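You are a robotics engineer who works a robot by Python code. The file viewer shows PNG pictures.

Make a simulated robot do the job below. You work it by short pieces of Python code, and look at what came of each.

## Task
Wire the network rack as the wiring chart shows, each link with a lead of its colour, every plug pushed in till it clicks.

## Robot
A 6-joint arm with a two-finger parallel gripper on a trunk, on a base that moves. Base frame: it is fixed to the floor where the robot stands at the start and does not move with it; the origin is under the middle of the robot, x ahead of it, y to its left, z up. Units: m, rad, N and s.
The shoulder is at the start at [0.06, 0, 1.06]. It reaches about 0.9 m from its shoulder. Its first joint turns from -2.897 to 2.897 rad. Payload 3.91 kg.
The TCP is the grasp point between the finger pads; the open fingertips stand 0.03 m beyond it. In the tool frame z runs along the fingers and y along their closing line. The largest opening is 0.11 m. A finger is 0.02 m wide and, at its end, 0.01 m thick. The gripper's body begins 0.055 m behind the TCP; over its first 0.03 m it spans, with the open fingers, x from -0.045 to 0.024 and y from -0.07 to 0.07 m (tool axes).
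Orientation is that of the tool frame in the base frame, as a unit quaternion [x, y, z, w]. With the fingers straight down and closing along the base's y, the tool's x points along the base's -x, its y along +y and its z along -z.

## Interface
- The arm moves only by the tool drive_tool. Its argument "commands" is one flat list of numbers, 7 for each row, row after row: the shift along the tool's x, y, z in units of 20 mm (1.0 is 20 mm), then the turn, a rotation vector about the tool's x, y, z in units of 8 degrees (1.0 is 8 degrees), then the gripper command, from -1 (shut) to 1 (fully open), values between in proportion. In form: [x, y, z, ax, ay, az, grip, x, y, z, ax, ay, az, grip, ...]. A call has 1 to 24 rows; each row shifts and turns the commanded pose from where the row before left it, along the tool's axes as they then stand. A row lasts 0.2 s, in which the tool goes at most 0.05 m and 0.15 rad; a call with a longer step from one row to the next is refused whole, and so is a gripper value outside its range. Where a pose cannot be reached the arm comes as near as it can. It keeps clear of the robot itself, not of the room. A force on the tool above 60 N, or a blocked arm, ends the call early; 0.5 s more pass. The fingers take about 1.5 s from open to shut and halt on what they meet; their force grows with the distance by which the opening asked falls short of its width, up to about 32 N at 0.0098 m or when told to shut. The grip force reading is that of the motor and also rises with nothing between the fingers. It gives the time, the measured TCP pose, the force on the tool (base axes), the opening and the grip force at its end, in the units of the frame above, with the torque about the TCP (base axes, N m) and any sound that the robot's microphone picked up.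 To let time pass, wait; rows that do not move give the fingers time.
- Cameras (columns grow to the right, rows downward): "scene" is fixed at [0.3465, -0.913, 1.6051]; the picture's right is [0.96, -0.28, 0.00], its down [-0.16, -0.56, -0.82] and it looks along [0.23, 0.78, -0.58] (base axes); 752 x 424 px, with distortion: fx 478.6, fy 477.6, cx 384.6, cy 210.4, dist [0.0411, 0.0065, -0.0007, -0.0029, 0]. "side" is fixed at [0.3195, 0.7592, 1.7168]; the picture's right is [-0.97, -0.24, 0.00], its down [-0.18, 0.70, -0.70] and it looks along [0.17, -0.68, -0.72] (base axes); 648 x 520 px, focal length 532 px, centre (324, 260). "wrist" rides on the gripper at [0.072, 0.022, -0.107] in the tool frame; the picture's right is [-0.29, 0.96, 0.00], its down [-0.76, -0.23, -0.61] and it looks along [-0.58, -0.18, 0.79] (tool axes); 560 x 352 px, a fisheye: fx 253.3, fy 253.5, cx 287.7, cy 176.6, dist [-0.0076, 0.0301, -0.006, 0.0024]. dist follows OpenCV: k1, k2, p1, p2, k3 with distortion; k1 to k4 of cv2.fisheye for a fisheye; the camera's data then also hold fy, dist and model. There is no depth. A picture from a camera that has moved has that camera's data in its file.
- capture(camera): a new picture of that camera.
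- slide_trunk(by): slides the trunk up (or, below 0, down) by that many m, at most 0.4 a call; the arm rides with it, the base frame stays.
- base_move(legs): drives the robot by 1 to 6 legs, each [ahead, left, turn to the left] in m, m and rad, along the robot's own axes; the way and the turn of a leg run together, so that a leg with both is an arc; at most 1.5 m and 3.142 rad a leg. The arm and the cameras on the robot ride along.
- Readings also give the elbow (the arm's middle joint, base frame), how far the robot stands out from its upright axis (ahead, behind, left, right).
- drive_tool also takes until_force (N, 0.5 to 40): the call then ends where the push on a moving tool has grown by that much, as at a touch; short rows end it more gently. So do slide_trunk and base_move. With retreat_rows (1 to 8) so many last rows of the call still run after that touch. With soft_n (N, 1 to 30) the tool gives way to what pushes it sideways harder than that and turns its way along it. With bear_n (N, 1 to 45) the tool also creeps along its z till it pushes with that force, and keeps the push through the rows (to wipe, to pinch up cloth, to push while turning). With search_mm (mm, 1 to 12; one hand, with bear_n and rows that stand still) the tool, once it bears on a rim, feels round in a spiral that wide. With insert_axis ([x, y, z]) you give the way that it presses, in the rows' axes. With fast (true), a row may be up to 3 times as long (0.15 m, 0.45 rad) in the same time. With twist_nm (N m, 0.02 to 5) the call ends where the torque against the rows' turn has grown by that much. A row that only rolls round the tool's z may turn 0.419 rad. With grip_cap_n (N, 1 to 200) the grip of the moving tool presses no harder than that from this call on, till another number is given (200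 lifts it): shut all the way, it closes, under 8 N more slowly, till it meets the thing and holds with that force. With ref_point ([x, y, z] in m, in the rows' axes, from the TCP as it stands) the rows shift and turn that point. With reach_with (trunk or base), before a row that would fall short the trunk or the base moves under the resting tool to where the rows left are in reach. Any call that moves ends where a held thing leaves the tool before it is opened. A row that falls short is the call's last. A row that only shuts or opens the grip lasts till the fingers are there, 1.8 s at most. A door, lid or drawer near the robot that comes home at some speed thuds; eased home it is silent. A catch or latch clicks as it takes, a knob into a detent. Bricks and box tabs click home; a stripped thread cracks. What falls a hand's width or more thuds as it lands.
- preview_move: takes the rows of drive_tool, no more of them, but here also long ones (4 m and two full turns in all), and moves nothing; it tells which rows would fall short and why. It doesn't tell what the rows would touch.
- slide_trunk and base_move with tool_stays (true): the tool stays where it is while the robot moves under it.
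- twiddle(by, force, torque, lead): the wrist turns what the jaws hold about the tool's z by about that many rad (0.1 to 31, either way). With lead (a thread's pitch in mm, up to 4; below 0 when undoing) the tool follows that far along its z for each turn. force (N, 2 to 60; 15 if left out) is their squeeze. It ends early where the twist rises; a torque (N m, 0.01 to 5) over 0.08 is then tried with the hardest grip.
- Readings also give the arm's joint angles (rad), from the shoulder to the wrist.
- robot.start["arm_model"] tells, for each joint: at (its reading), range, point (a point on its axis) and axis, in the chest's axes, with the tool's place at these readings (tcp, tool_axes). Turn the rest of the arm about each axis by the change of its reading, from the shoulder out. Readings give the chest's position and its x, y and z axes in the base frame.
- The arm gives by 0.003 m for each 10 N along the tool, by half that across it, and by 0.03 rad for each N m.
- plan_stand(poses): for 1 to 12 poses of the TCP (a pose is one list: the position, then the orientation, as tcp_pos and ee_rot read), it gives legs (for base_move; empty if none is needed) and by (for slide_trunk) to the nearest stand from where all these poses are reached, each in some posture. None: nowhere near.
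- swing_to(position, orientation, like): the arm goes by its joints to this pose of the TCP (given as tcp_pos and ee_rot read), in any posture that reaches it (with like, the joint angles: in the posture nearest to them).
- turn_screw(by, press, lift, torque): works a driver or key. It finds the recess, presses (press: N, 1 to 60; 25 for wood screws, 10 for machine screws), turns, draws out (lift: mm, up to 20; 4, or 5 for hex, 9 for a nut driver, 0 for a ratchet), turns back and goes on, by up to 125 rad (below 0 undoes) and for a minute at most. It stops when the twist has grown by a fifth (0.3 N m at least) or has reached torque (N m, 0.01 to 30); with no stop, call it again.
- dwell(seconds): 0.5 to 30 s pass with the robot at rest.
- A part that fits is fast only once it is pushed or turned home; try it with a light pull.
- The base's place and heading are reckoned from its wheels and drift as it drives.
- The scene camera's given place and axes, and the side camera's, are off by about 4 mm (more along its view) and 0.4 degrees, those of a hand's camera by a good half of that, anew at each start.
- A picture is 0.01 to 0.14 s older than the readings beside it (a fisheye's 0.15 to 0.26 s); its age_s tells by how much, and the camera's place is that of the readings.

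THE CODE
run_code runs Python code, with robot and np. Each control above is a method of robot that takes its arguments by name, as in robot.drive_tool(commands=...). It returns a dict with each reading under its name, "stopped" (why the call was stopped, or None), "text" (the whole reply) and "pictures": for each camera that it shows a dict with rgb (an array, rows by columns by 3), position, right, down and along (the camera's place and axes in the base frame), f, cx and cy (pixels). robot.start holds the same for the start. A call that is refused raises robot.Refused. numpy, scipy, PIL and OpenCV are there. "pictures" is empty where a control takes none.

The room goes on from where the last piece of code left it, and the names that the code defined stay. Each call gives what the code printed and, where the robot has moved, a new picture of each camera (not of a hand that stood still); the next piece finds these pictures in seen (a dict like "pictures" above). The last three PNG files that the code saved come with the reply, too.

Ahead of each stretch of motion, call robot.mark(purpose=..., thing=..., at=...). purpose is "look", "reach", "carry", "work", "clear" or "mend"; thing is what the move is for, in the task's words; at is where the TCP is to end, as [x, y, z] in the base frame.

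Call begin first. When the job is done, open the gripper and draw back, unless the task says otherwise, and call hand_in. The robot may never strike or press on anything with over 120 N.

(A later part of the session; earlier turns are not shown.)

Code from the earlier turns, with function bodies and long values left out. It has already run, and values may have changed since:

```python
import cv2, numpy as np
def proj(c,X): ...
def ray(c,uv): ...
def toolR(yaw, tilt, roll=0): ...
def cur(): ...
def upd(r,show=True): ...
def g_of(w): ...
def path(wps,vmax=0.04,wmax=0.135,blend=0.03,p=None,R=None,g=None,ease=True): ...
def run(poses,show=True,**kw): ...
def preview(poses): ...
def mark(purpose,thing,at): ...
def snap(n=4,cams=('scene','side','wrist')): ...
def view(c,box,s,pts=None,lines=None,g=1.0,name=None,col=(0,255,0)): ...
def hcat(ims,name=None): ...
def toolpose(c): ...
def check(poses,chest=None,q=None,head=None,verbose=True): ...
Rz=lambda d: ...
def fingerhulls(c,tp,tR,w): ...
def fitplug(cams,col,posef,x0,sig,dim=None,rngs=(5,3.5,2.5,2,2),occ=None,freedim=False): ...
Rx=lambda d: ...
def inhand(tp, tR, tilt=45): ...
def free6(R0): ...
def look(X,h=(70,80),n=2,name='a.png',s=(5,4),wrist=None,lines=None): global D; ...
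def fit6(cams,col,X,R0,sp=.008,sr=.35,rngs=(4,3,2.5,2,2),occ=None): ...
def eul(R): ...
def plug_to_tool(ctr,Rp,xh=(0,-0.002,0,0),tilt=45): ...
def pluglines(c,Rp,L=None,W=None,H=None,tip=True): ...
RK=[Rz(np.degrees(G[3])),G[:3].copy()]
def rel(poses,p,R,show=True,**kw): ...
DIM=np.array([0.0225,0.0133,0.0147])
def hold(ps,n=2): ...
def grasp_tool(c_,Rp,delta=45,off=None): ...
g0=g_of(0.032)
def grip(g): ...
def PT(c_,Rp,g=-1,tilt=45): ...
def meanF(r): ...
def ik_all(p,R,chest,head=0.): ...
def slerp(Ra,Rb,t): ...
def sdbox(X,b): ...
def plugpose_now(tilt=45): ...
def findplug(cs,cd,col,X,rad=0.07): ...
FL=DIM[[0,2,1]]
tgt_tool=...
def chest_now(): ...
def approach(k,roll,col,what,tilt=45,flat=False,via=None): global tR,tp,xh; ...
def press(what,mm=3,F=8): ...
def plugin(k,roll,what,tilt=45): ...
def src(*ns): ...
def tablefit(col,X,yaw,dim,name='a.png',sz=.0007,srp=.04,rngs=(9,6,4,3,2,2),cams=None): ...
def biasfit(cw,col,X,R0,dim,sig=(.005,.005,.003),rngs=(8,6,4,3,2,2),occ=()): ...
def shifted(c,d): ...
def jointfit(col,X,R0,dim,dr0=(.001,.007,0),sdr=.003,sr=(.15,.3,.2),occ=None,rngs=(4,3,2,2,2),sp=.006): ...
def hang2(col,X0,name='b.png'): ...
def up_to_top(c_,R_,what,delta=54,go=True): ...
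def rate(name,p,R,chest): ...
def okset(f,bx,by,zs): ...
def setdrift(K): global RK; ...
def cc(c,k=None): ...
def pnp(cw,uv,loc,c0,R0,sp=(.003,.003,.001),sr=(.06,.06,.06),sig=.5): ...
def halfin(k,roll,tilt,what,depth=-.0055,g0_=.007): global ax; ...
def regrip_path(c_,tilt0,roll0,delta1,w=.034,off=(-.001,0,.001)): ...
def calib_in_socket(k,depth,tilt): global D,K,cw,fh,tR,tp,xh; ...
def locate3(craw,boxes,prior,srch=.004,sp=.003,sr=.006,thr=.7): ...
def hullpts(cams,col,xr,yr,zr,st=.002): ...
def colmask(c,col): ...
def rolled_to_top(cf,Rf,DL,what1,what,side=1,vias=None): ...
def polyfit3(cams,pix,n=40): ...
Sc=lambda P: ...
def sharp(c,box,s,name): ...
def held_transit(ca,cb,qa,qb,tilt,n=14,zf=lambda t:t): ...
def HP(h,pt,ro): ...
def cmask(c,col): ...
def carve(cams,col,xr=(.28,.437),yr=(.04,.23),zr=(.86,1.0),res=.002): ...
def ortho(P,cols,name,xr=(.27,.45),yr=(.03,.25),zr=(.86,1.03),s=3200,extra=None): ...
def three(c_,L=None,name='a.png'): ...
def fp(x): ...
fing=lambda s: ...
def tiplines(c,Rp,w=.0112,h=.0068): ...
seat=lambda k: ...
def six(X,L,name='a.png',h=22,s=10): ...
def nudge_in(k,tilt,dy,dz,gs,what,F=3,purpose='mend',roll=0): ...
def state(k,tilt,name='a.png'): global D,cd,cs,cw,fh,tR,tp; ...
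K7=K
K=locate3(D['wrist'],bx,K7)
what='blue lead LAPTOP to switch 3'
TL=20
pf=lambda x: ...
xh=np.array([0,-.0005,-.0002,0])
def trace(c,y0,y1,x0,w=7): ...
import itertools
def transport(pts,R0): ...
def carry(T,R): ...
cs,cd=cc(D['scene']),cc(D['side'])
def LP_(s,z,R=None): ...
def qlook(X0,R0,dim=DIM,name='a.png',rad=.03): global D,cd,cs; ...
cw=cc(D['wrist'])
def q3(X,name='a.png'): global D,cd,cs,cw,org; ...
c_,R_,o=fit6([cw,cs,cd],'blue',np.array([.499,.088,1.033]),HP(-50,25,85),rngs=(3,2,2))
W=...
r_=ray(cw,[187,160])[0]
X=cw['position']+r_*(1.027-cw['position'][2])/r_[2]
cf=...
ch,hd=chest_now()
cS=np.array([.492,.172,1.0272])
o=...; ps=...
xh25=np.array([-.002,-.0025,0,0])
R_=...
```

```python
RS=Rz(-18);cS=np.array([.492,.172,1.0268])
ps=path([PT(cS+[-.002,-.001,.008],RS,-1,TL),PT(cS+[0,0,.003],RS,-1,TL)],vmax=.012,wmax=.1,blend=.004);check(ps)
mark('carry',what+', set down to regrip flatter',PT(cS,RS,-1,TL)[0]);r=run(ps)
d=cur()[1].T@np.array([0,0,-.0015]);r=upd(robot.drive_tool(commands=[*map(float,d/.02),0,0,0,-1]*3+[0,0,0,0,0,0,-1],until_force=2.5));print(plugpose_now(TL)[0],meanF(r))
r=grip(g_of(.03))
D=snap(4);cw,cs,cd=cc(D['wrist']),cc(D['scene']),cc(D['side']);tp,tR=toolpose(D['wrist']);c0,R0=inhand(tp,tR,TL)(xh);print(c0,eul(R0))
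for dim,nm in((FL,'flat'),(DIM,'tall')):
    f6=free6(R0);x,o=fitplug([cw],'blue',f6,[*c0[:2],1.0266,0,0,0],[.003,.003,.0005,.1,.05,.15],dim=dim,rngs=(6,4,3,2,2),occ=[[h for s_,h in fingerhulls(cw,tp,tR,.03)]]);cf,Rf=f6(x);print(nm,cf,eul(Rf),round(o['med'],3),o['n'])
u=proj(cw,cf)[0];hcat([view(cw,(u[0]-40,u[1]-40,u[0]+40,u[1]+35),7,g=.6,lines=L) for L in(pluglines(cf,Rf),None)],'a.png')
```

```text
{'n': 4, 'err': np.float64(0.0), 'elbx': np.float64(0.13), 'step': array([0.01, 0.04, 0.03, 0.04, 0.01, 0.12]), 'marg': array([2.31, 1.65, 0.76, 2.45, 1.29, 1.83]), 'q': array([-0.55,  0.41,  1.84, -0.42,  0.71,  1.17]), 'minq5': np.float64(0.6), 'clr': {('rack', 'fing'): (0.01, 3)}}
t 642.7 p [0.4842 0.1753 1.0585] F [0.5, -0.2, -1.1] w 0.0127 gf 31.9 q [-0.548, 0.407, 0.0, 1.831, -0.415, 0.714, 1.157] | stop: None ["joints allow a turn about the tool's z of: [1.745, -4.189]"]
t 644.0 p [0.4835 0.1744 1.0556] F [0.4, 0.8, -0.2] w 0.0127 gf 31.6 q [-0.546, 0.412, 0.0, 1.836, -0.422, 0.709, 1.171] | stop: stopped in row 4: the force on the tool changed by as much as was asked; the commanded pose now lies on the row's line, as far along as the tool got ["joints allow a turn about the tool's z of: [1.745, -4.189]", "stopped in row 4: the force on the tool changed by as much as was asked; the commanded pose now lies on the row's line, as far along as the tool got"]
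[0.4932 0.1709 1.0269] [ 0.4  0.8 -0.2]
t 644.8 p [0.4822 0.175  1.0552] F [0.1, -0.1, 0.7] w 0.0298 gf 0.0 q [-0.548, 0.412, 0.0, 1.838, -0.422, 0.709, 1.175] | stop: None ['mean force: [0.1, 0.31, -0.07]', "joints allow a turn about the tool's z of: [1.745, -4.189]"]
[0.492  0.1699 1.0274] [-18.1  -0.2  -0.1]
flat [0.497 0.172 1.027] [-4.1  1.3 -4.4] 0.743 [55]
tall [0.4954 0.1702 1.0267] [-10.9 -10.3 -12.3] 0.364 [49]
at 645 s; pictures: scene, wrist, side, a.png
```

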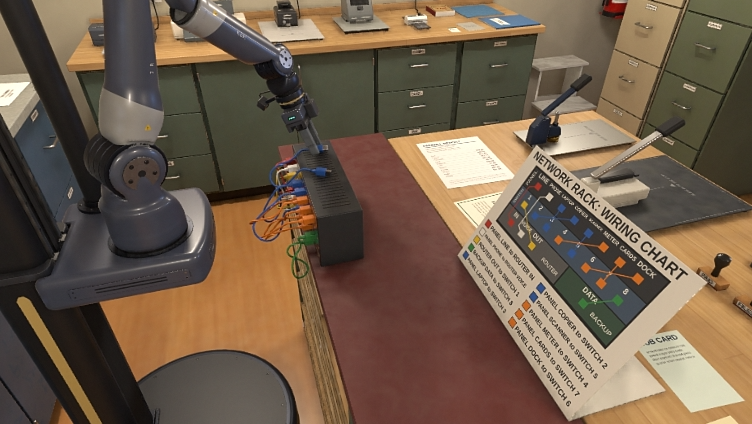

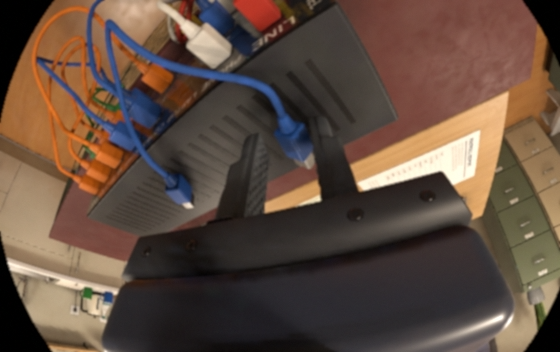

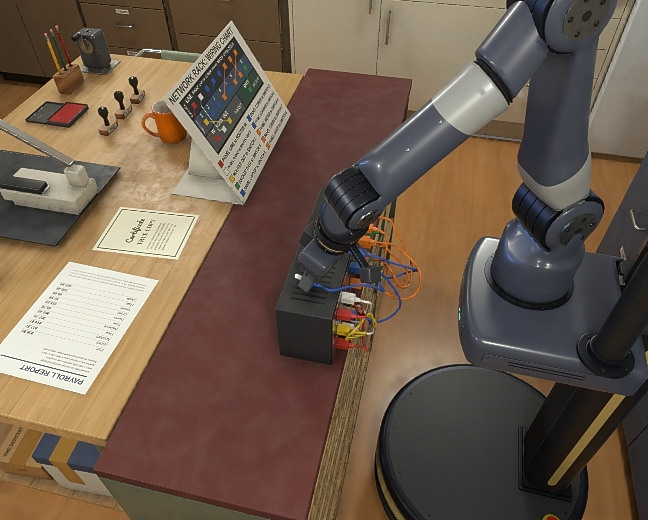

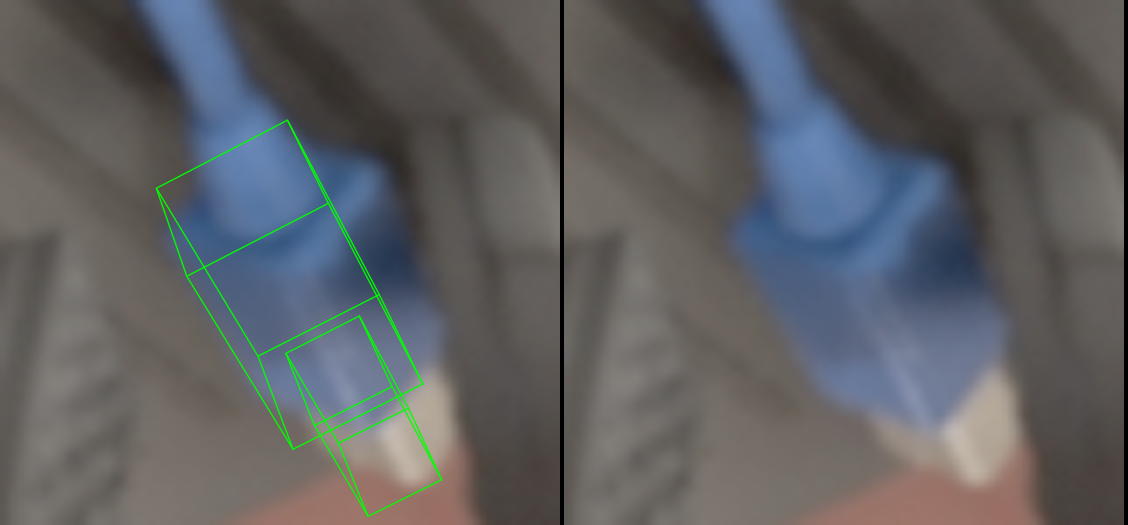

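```python
r=grip(g_of(.054));upd(robot.dwell(seconds=.5),False)
D=snap(4);cw,cs,cd=cc(D['wrist']),cc(D['scene']),cc(D['side']);tp,tR=toolpose(D['wrist'])
u=proj(cw,c0+[.002,.008,0])[0];view(cw,(u[0]-60,u[1]-50,u[0]+60,u[1]+40),7,g=.6,name='a.png')
hcat([view(cs,(285,130,345,190),9,g=.7),view(cd,(280,255,345,315),9,g=.7)],'b.png')
```

```text
t 645.8 p [0.4826 0.1749 1.0552] F [0.1, -0.2, -0.2] w 0.0536 gf 0.0 q [-0.548, 0.414, 0.0, 1.836, -0.422, 0.71, 1.173] | stop: None ['mean force: [0.08, -0.04, -0.02]', "joints allow a turn about the tool's z of: [1.745, -4.189]"]
at 646 s; pictures: scene, wrist, side, a.png, b.png
```

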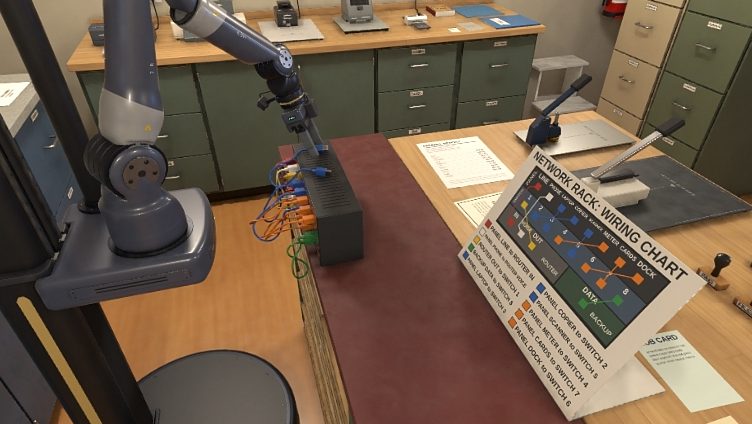

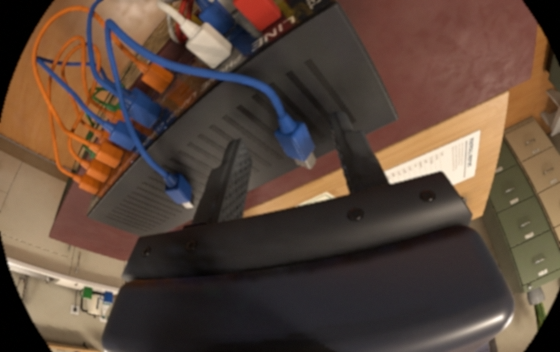

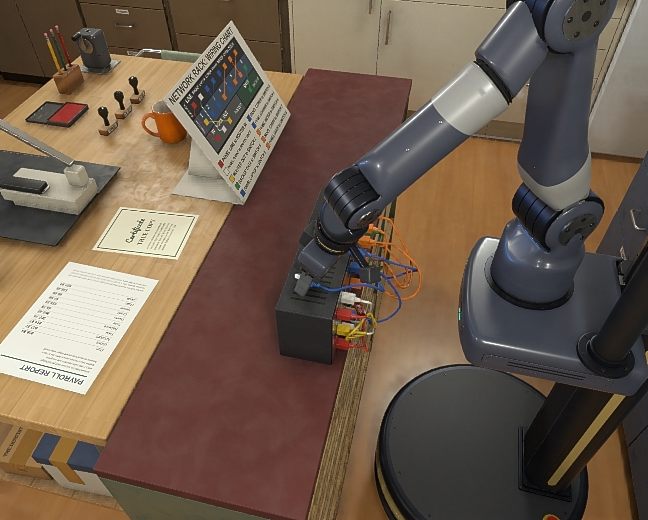

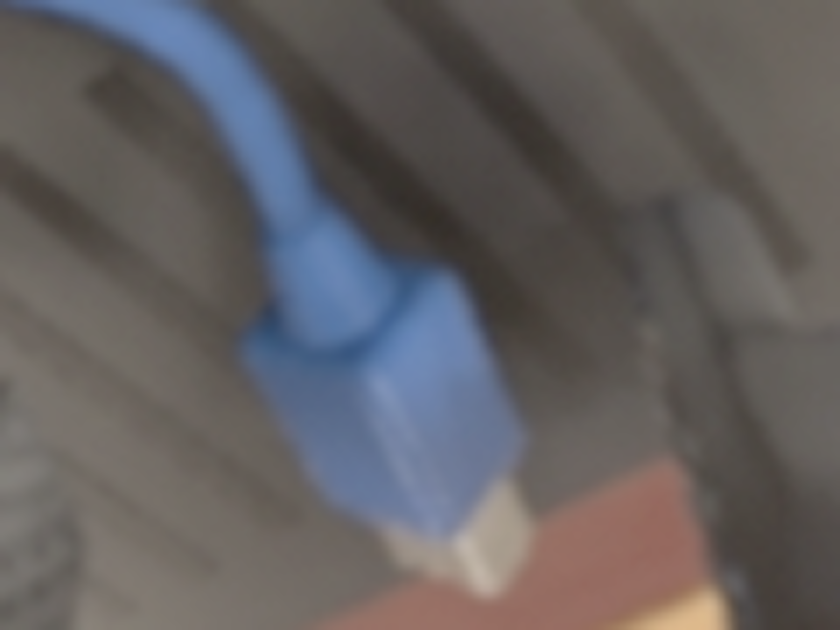

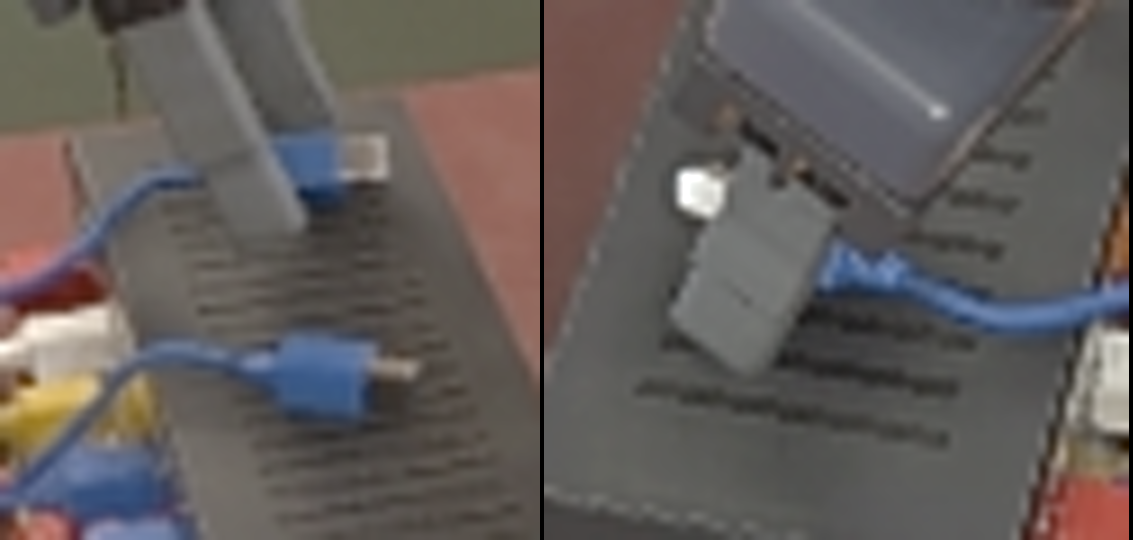

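```python
best=None
for ro in(-35,-50):
  for hh in(-15,-5):
    f6=free6(HP(hh,-3,ro));x,o=fitplug([cw],'blue',f6,[.496,.173,1.0295,0,0,0],[.003,.003,.001,.2,.1,.15],dim=DIM,rngs=(5,4,3,2,2));cf,Rf=f6(x);print(cf,eul(Rf),round(o['med'],3),o['n'])
    if best is None or o['med']<best[0]:best=(o['med'],cf,Rf)
_,cf,Rf=best
u=proj(cw,cf)[0];hcat([view(cw,(u[0]-35,u[1]-38,u[0]+35,u[1]+35),8,g=.6,lines=L) for L in(pluglines(cf,Rf),None)],'a.png')
print((np.array(list(itertools.product((-.5,.5),repeat=3)))*DIM@Rf.T+cf).round(4))
```

```text
[0.497  0.1722 1.0268] [-13.3  -4.8 -48.4] 0.023 [70]
[0.4969 0.1722 1.0268] [-13.2  -4.7 -48.4] 0.028 [70]
[0.4969 0.1722 1.0268] [-13.3  -4.6 -48.6] 0.027 [70]
[0.4969 0.1722 1.0268] [-13.3  -4.6 -48.5] 0.025 [70]
[[0.4838 0.1651 1.0259]
 [0.4855 0.176  1.0356]
 [0.4866 0.1735 1.016 ]
 [0.4883 0.1844 1.0257]
 [0.5056 0.16   1.0278]
 [0.5073 0.1709 1.0375]
 [0.5084 0.1684 1.0179]
 [0.5102 0.1793 1.0276]]
at 646 s; pictures: a.png
```

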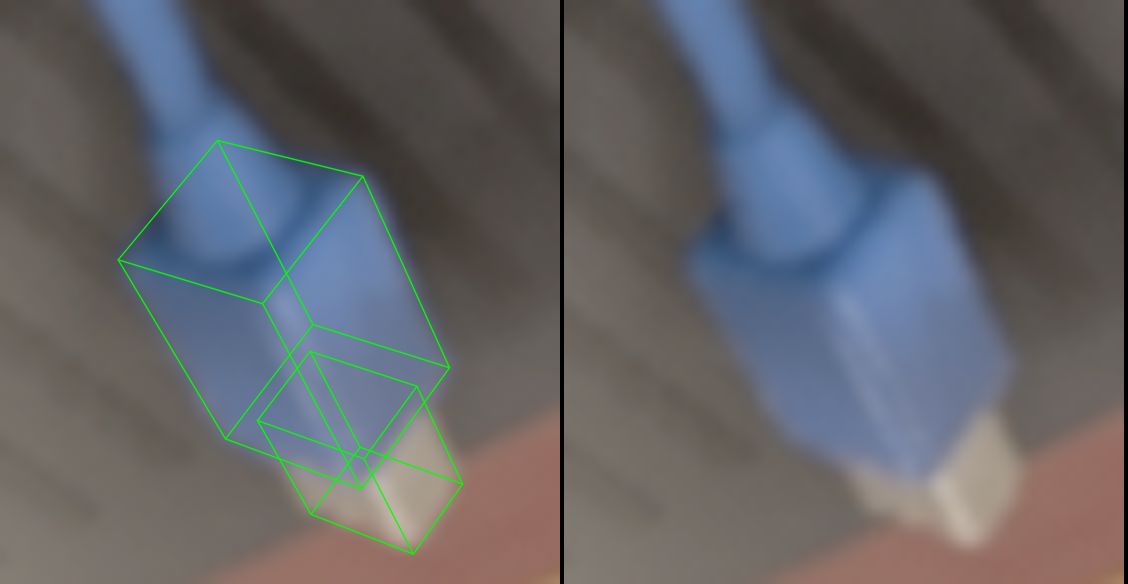

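```python
cS=np.array([.4935,.173,1.0295]);RS=Rz(-14);DL=32;TL=58;p,R=cur()
pg,Rg=grasp_tool(cS,RS,DL,np.array([.0,0,.0]));tipA=p+.03*R[:,2];tipB=pg+.03*Rg[:,2]
ts=np.cumsum([.5,1,1,1,1,1,1,.5]);ts/=ts[-1];ps=[]
for t in ts:
    R_=slerp(R,Rg,t);tp_=tipA*(1-t)+tipB*t;tp_[2]=tipA[2]+(tipB[2]-tipA[2])*min(1,t*2)+.0005*np.sin(np.pi*t);ps.append((tp_-.03*R_[:,2],R_,g_of(.034)))
o=check(ps);preview(ps)
mark('reach',what+', regrip flatter',pg);r=run(hold(ps,3));print(meanF(r))
D=snap(4);cw,cs,cd=cc(D['wrist']),cc(D['scene']),cc(D['side']);tp,tR=toolpose(D['wrist'])
f6=free6(Rf);cs['sig']=cd['sig']=1.
x,o=fitplug([cw],'blue',f6,[*cS,0,0,0],[.001,.003,.003,.2,.1,.15],dim=DIM,rngs=(5,4,3,2,2),occ=[[h for s_,h in fingerhulls(cw,tp,tR,.034)]]);cf,Rf=f6(x);print(cf,eul(Rf),round(o['med'],3),o['n'])
u=proj(cw,cf)[0];hcat([view(cw,(u[0]-45,u[1]-38,u[0]+45,u[1]+35),7,g=.6,lines=L) for L in(pluglines(cf,Rf,tip=False),None)],'a.png')
print('tip centre',tp+.03*tR[:,2])
```

```text
{'n': 8, 'err': np.float64(0.0), 'elbx': np.float64(0.15), 'step': array([0.04, 0.04, 0.05, 0.22, 0.09, 0.23]), 'marg': array([2.02, 1.52, 0.52, 1.16, 1.14, 0.42]), 'q': array([-0.84,  0.54,  2.13, -1.71,  0.87,  2.58]), 'minq5': np.float64(0.52), 'clr': {('rack', 'fing'): (0.004, 6)}}
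8 every row is in reach
t 648.6 p [0.4699 0.1789 1.0468] F [0.5, 0.0, -0.4] w 0.0337 gf 0.0 q [-0.834, 0.531, 0.0, 2.129, -1.71, 0.86, 2.574] | stop: None ['mean force: [0.31, -0.14, 0.19]', "joints allow a turn about the tool's z of: [0.349, -5.585]"]
[ 0.31 -0.14  0.19]
[0.4959 0.1741 1.03  ] [-11.4  -4.5 -48.5] 0.264 [54]
tip centre [0.4941 0.1726 1.0312]
at 649 s; pictures: scene, wrist, side, a.png
```

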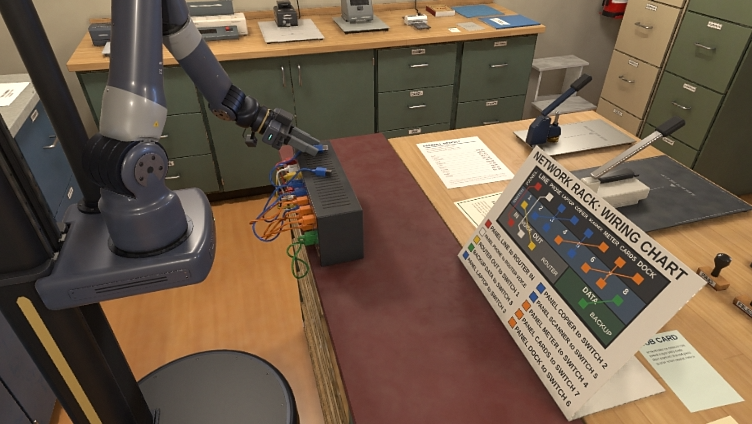

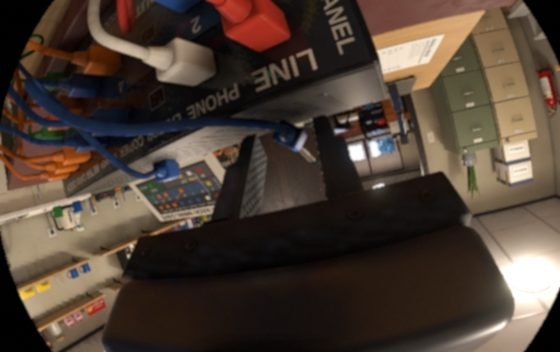

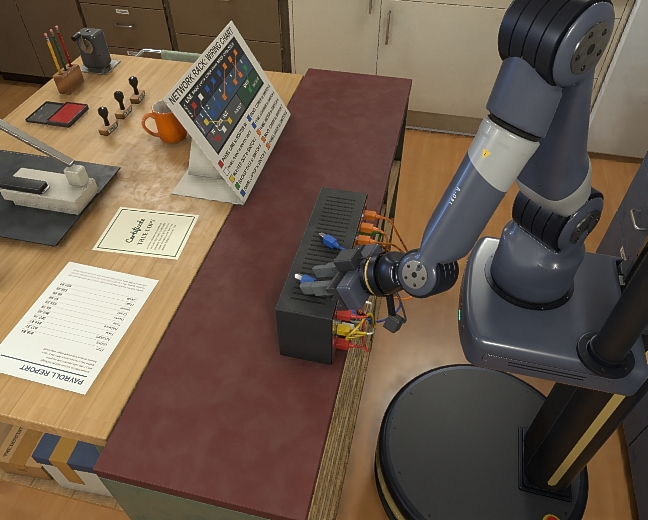

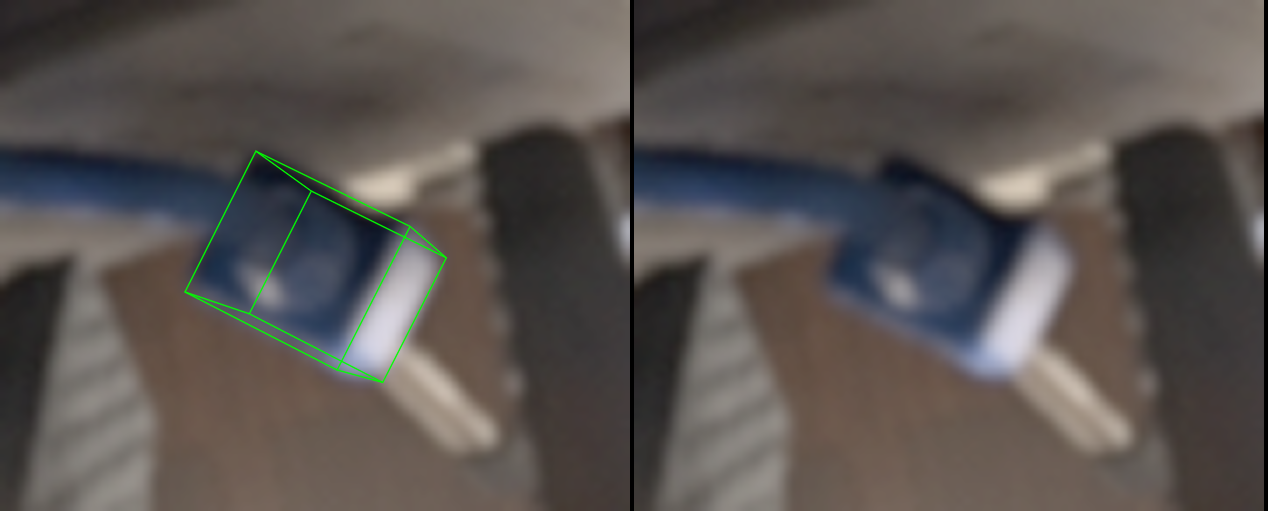

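```python
Y=RS[:,1];Xd=RS[:,0];g_=g_of(.034)
pts=[(.004,-.001),(.0075,-.0015),(.010,-.0003),(.0125,.0012),(.015,.0022),(.0178,.0027)]
ps=[(tp+Y*a+[0,0,b]+Xd*.001,tR,g_) for a,b in pts]
mark('work',what+', tip the plug flat',ps[-1][0]);r=rel(hold(ps,3),tp,tR);print(meanF(r))
D=snap(4);cw,cs,cd=cc(D['wrist']),cc(D['scene']),cc(D['side']);tp,tR=toolpose(D['wrist']);tc=tp+.03*tR[:,2];print('tip centre',tc)
u=proj(cw,tc)[0];view(cw,(u[0]-55,u[1]-42,u[0]+45,u[1]+35),9,g=.55,name='a.png')
hcat([view(cs,(295,130,345,185),10,g=.7),view(cd,(280,228,345,300),8,g=.7)],'b.png')
```

```text
t 650.5 p [0.4741 0.1958 1.0492] F [-0.7, -0.2, -0.1] w 0.0337 gf 0.1 q [-0.86, 0.545, 0.0, 2.079, -1.656, 0.867, 2.525] | stop: None ['mean force: [-0.13, -0.03, -0.43]', "joints allow a turn about the tool's z of: [0.349, -5.411]"]
[-0.13 -0.03 -0.43]
tip centre [0.498  0.1899 1.0327]
at 651 s; pictures: scene, wrist, side, a.png, b.png
```

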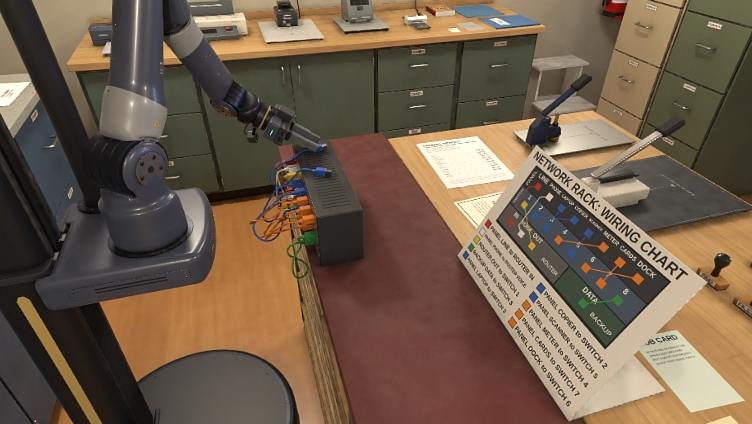

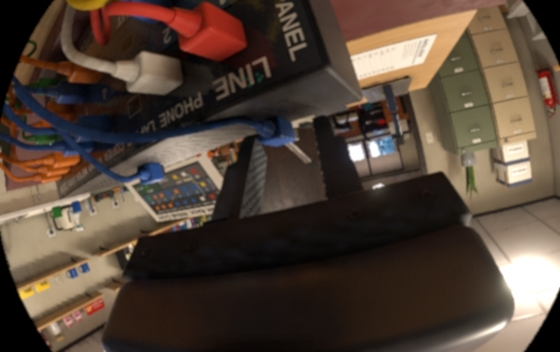

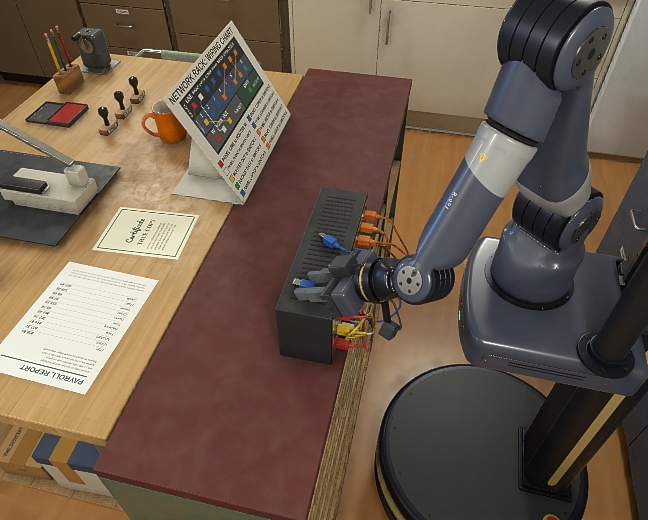

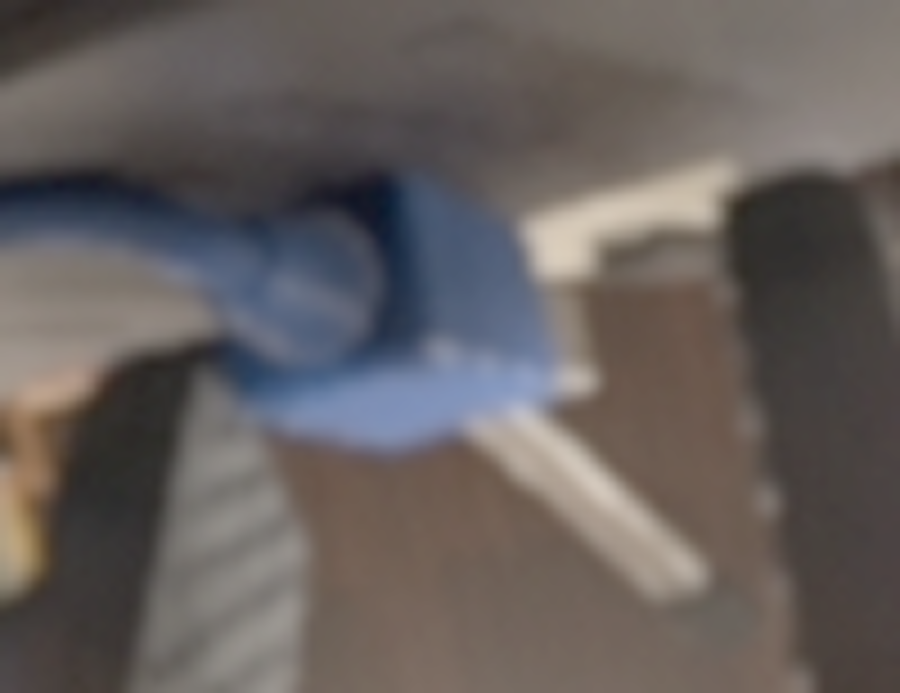

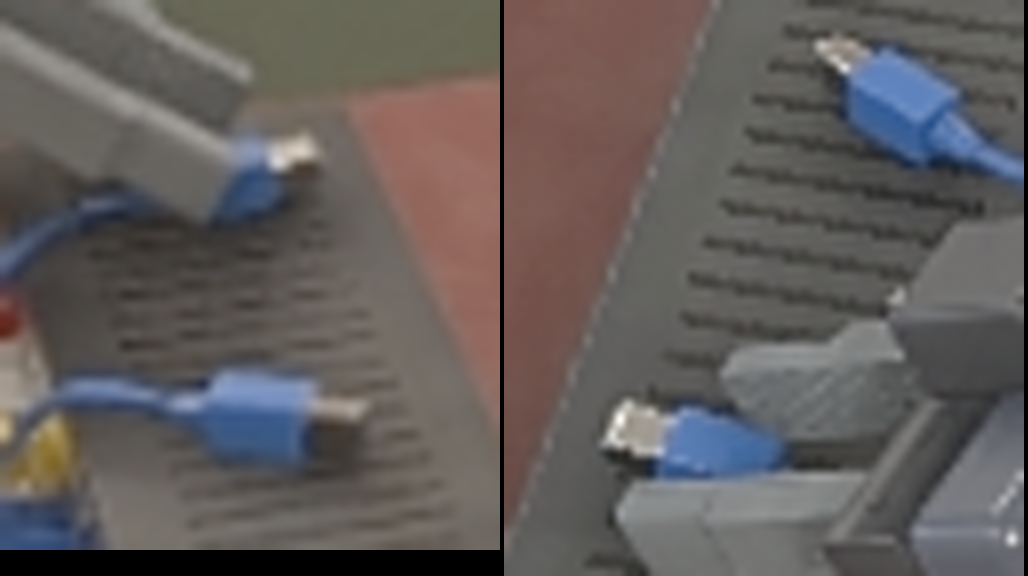

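```python
cs['sig']=cd['sig']=1.
occ=[[h for s_,h in fingerhulls(c,tp,tR,.034)] for c in(cw,cs,cd)]
for h0,p0_ in((0,-8),(10,-12)):
    f6=free6(HP(h0,p0_,0));x,o=fitplug([cw,cs,cd],'blue',f6,[.497,.184,1.028,0,0,0],[.003,.003,.002,.15,.15,.2],dim=FL,rngs=(6,4,3,2,2),occ=[[],occ[1],occ[2]]);cf,Rf=f6(x);print(cf,eul(Rf),round(o['med'],3),o['n'])
    x,o=fitplug([cw],'blue',f6,[.497,.184,1.028,0,0,0],[.001,.003,.002,.15,.15,.2],dim=FL,rngs=(6,4,3,2,2));c2,R2=f6(x);print('wrist',c2,eul(R2),round(o['med'],3),o['n'])
six(cf,pluglines(cf,Rf,*FL,tip=False)+tiplines(cf,Rf),h=26,s=8)
print(RS.T@(cf-tc))
```

```text
[0.4954 0.1845 1.0267] [-3.5 -6.5  1.5] 0.276 [56, 6, 11]
wrist [0.4982 0.1832 1.0263] [-2.  -8.1 -0. ] 0.205 [55]
[0.4954 0.1845 1.0267] [-3.6 -6.5  1.6] 0.277 [55, 6, 11]
wrist [0.4981 0.1832 1.0263] [-2.  -8.1 -0. ] 0.142 [55]
[-0.0012 -0.0059 -0.006 ]
at 651 s; pictures: a.png
```

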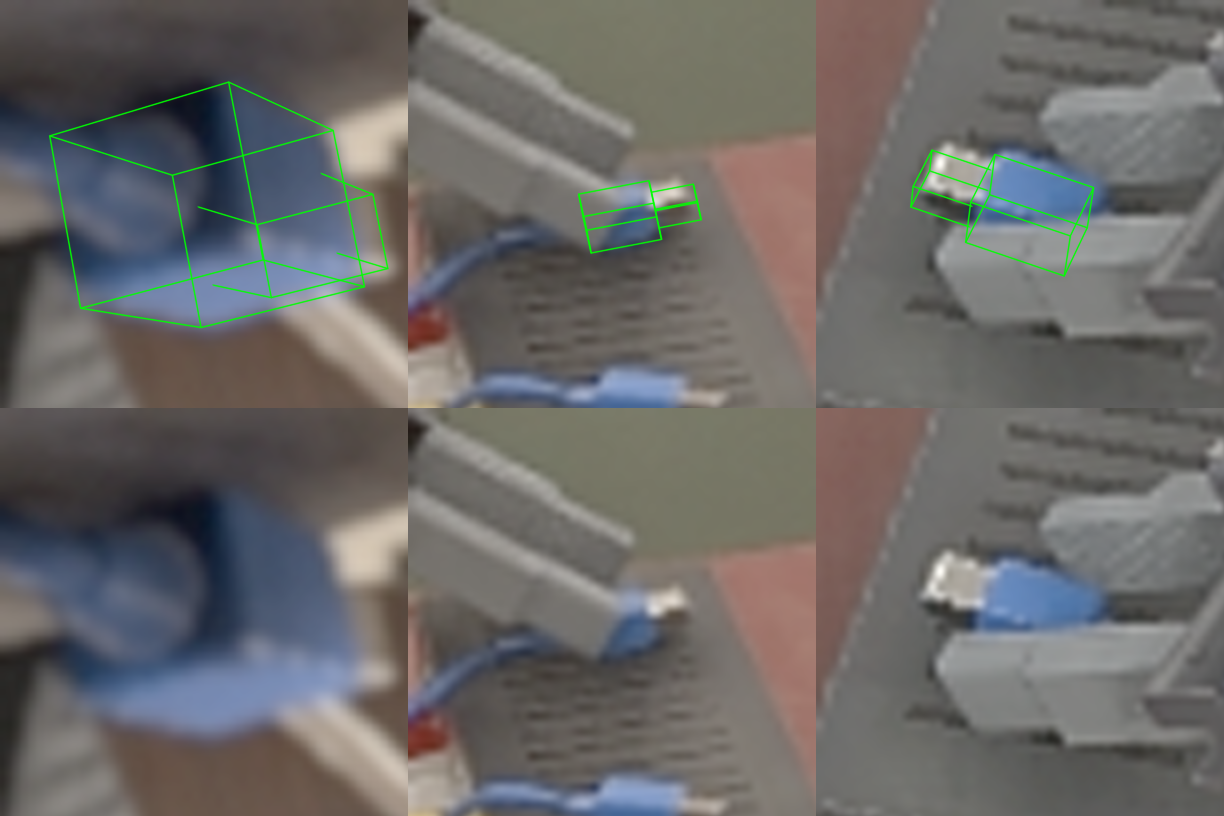

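```python
cS=np.array([.4968,.1838,1.0268]);RS=Rz(-4.5);off=np.array([.0008,.0082,.0021])
pg,Rg=grasp_tool(cS,RS,32,off)
ps=path([(pg,Rg,g_)],p=tp,R=tR,vmax=.004,wmax=.07);o=check(ps)
mark('reach',what+', regrip flatter',pg);r=rel(hold(ps,1),tp,tR);print(meanF(r))
r=grip(-1)
D=snap(4);cw,cs,cd=cc(D['wrist']),cc(D['scene']),cc(D['side']);tp,tR=toolpose(D['wrist']);tc=tp+.03*tR[:,2];print('tip centre',tc)
TL=58;Rp0=tR@toolR(0,TL).T;tip0=tc
six(tc,None,h=26,s=8)
```

```text
{'n': 4, 'err': np.float64(0.0), 'elbx': np.float64(0.167), 'step': array([0.02, 0.01, 0.03, 0.09, 0.03, 0.03]), 'marg': array([2.01, 1.51, 0.49, 0.94, 1.15, 0.37]), 'q': array([-0.81,  0.53,  2.16, -1.92,  0.78,  2.64]), 'minq5': np.float64(0.69), 'clr': {('rack', 'fing'): (0.003, 3)}}
t 651.6 p [0.4745 0.1942 1.0445] F [0.5, 0.5, 0.0] w 0.0337 gf 0.0 q [-0.805, 0.522, 0.0, 2.155, -1.909, 0.782, 2.618] | stop: None ["joints allow a turn about the tool's z of: [0.349, -5.585]"]
[0.5 0.5 0. ]
t 652.4 p [0.4748 0.1942 1.0458] F [0.5, -1.1, 0.0] w 0.015 gf 32.0 q [-0.805, 0.52, 0.0, 2.155, -1.904, 0.782, 2.613] | stop: None ['mean force: [0.33, -0.28, 0.09]', "joints allow a turn about the tool's z of: [0.349, -5.585]"]
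tip centre [0.4982 0.191  1.0304]
at 652 s; pictures: scene, wrist, side, a.png
```

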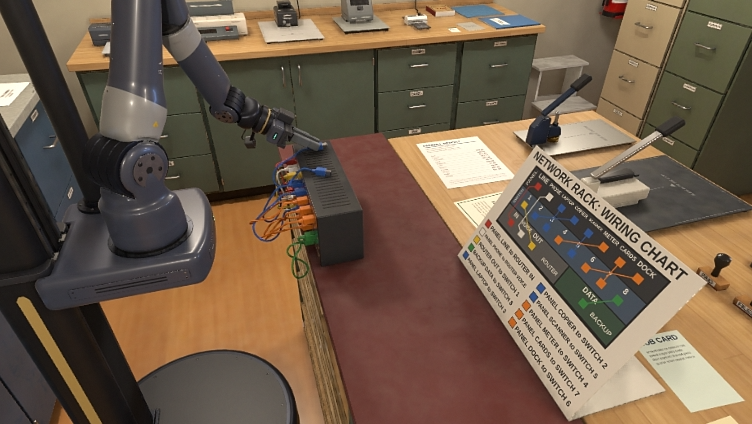

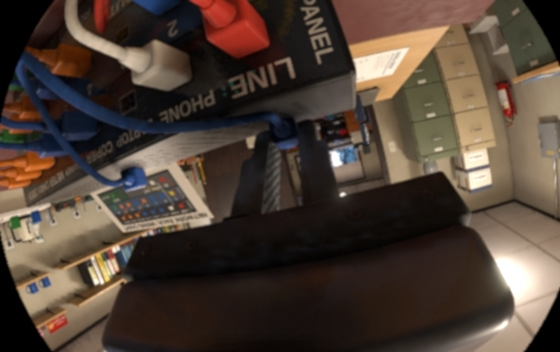

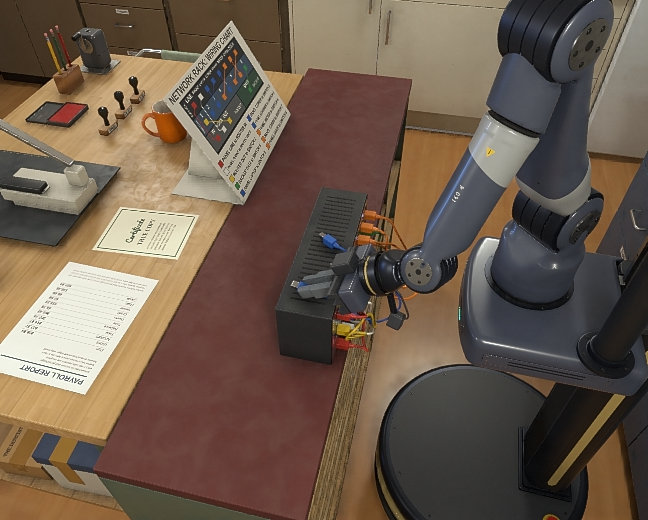

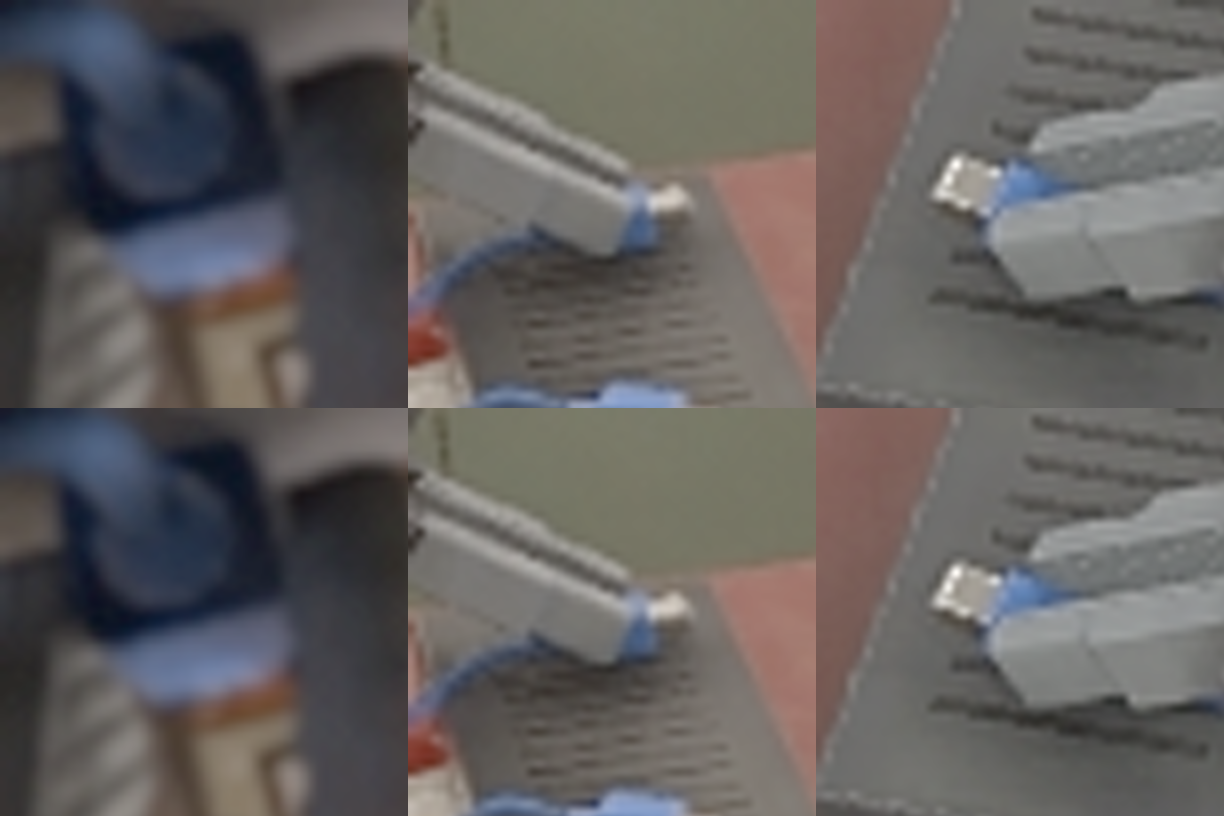

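```python
occ=[[h for s_,h in fingerhulls(c,tp,tR,.0149)] for c in(cw,cs,cd)]
for x0 in([-.002,-.003,-9,-.0003],[-.003,-.003,-14,-.0003]):
    x,o=fitplug([cw],'blue',fp,x0,[.0007,.002,6,.0003],dim=FL,rngs=(4,3,2,2),occ=occ);print(x,round(o['med'],2),o['n'])
c_,R_=fp(x);six(c_+R_[:,0]*.004,pluglines(c_,R_,*FL,tip=False)+tiplines(c_,R_),h=22,s=10)
# profile across the top face, along the picture of the plug's middle plane
prof=[]
for dz in np.arange(-.012,.014,.0007):
    X_=tip0+Rp0@np.array([-.013,0,dz]);u=proj(cw,X_)[0];px=cv2.getRectSubPix(cw['rgb'].astype(np.float32),(3,1),(float(u[0]),float(u[1]))).mean((0,1));prof.append((round(dz,4),px.round(0)))
for p_ in prof: print(p_)
print('camera in plug frame',Rp0.T@(cw['position']-tip0))
```

```text
[ -0.0019  -0.0034 -10.2117  -0.0002] 0.05 [19]
[ -0.0028  -0.0033 -10.0231  -0.0001] 0.05 [19]
(np.float64(-0.012), array([26., 34., 49.], dtype=float32))
(np.float64(-0.0113), array([26., 34., 51.], dtype=float32))
(np.float64(-0.0106), array([25., 33., 50.], dtype=float32))
(np.float64(-0.0099), array([23., 30., 45.], dtype=float32))
(np.float64(-0.0092), array([19., 26., 39.], dtype=float32))
(np.float64(-0.0085), array([16., 22., 34.], dtype=float32))
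(np.float64(-0.0078), array([13., 19., 30.], dtype=float32))
(np.float64(-0.0071), array([12., 18., 30.], dtype=float32))
(np.float64(-0.0064), array([11., 18., 31.], dtype=float32))
(np.float64(-0.0057), array([12., 18., 32.], dtype=float32))
(np.float64(-0.005), array([12., 19., 33.], dtype=float32))
(np.float64(-0.0043), array([12., 19., 33.], dtype=float32))
(np.float64(-0.0036), array([12., 19., 33.], dtype=float32))
(np.float64(-0.0029), array([14., 20., 34.], dtype=float32))
(np.float64(-0.0022), array([16., 21., 35.], dtype=float32))
(np.float64(-0.0015), array([17., 21., 34.], dtype=float32))
(np.float64(-0.0008), array([11., 15., 27.], dtype=float32))
(np.float64(-0.0001), array([ 5., 10., 23.], dtype=float32))
(np.float64(0.0006), array([13., 19., 36.], dtype=float32))
(np.float64(0.0013), array([31., 39., 61.], dtype=float32))
(np.float64(0.002), array([46., 55., 82.], dtype=float32))
(np.float64(0.0027), array([52., 63., 95.], dtype=float32))
(np.float64(0.0034), array([ 56.,  70., 106.], dtype=float32))
(np.float64(0.0041), array([ 63.,  78., 118.], dtype=float32))
(np.float64(0.0048), array([ 70.,  83., 120.], dtype=float32))
(np.float64(0.0055), array([ 72.,  76., 102.], dtype=float32))
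(np.float64(0.0062), array([66., 57., 65.], dtype=float32))
(np.float64(0.0069), array([64., 43., 37.], dtype=float32))
(np.float64(0.0076), array([64., 40., 28.], dtype=float32))
(np.float64(0.0083), array([63., 43., 30.], dtype=float32))
(np.float64(0.009), array([76., 60., 46.], dtype=float32))
(np.float64(0.0097), array([87., 74., 58.], dtype=float32))
(np.float64(0.0104), array([91., 78., 62.], dtype=float32))
(np.float64(0.0111), array([94., 80., 64.], dtype=float32))
(np.float64(0.0118), array([94., 80., 64.], dtype=float32))
(np.float64(0.0125), array([91., 78., 60.], dtype=float32))
(np.float64(0.0132), array([90., 76., 58.], dtype=float32))
(np.float64(0.0139), array([90., 76., 58.], dtype=float32))
camera in plug frame [-0.1558  0.0221  0.011 ]
at 652 s; pictures: a.png
```

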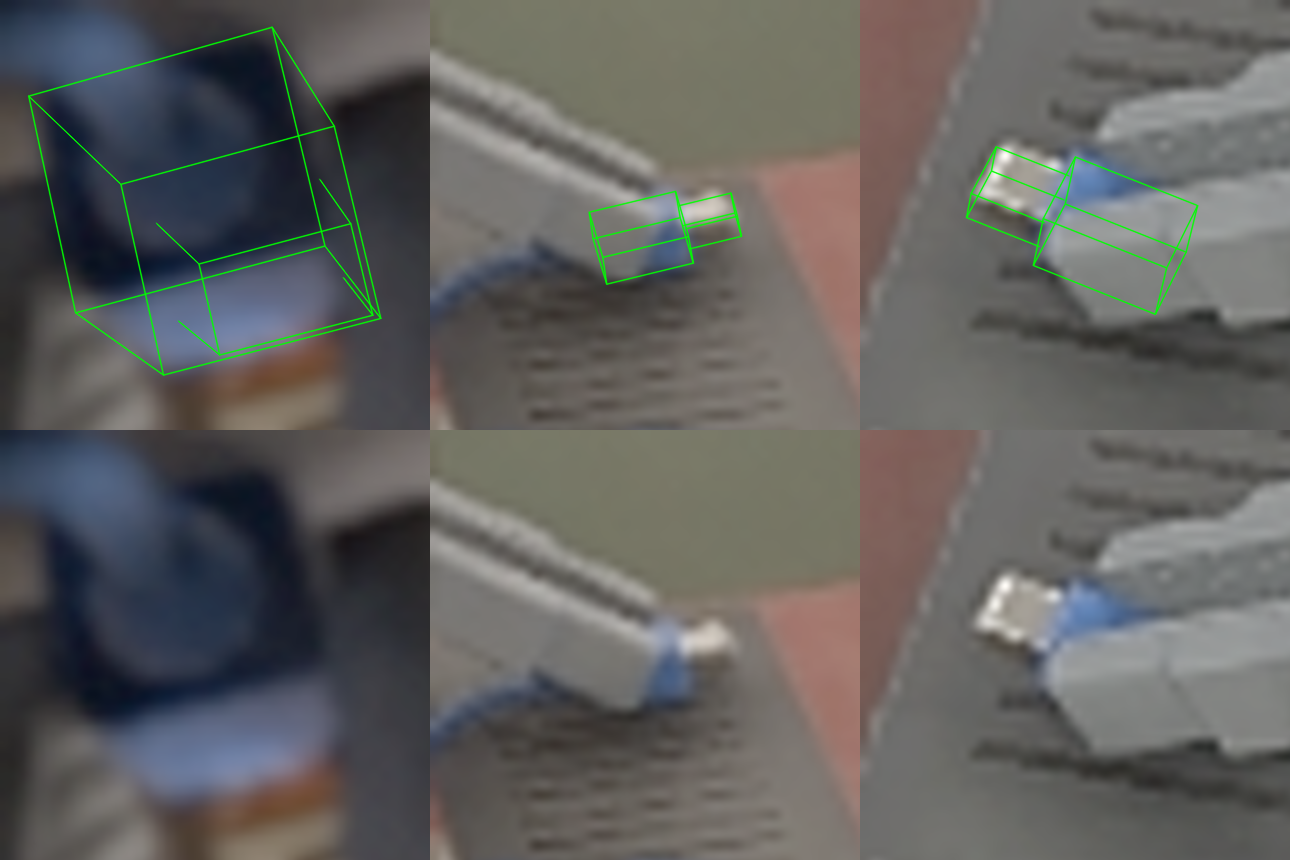

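```python
TL=48;xh=np.array([-.0026,-.003,-.0002,0]);c_,R_=inhand(tp,tR,TL)(xh);print(c_,eul(R_))
K=(RK[0].copy(),RK[1].copy());Rk=K7[0];k=(1,2)
W=[((.492,.19,1.042),HP(-4,-7,0)),((.44,.17,1.05),HP(-2,-2,0)),((.392,.132,1.04),Rk),((.384,.119,1.022),Rk)]
ps=path([PT(c,R,-1,TL) for c,R in W],vmax=.016,blend=.015);o=check(ps);preview(ps);print(o['Q'][::2].round(2))
ch,hd=chest_now();ch2=ch-[0,0,.074]
o2=check(path([(*tgt_tool(K7,k,-.0135,0,xh,TL),-1)],p=ps[-1][0]-[0,0,.074],R=ps[-1][1],vmax=.012),chest=ch2,q=o['Q'][-1])
```

```text
[0.4962 0.1909 1.027 ] [ -4.6 -10.1  -0.2]
{'n': 11, 'err': np.float64(0.0), 'elbx': np.float64(0.076), 'step': array([0.01, 0.06, 0.05, 0.11, 0.05, 0.12]), 'marg': array([2.03, 1.58, 0.12, 0.93, 1.27, 0.4 ]), 'q': array([-0.81,  0.19,  2.53, -1.93,  0.6 ,  2.6 ]), 'minq5': np.float64(0.48), 'clr': {('rack', 'fing'): (0.012, 0)}}
11 would fall short: row 11 (row 11: the arm would meet the robot's body; short by 0.004 m and 0.0 rad; the last pose is in reach with the trunk moved by -0.05 m; with reach_with the robot looks for a place from which the rows are in reach)
[[-0.8   0.52  2.15 -1.9   0.78  2.61]
 [-0.8   0.42  2.18 -1.79  0.7   2.47]
 [-0.82  0.31  2.25 -1.7   0.65  2.37]
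 [-0.83  0.23  2.33 -1.66  0.62  2.33]
 [-0.83  0.16  2.42 -1.71  0.59  2.37]
 [-0.81  0.17  2.51 -1.87  0.59  2.53]]
{'n': 5, 'err': np.float64(0.0), 'elbx': np.float64(0.091), 'step': array([0.04, 0.02, 0.03, 0.04, 0.02, 0.  ]), 'marg': array([2.08, 1.67, 0.14, 0.77, 1.42, 0.39]), 'q': array([-0.64,  0.27,  2.42, -2.09,  0.53,  2.61]), 'minq5': np.float64(0.43), 'clr': {('rack', 'fing'): (0.001, 4)}}
at 652 s; pictures: scene, wrist, side
```

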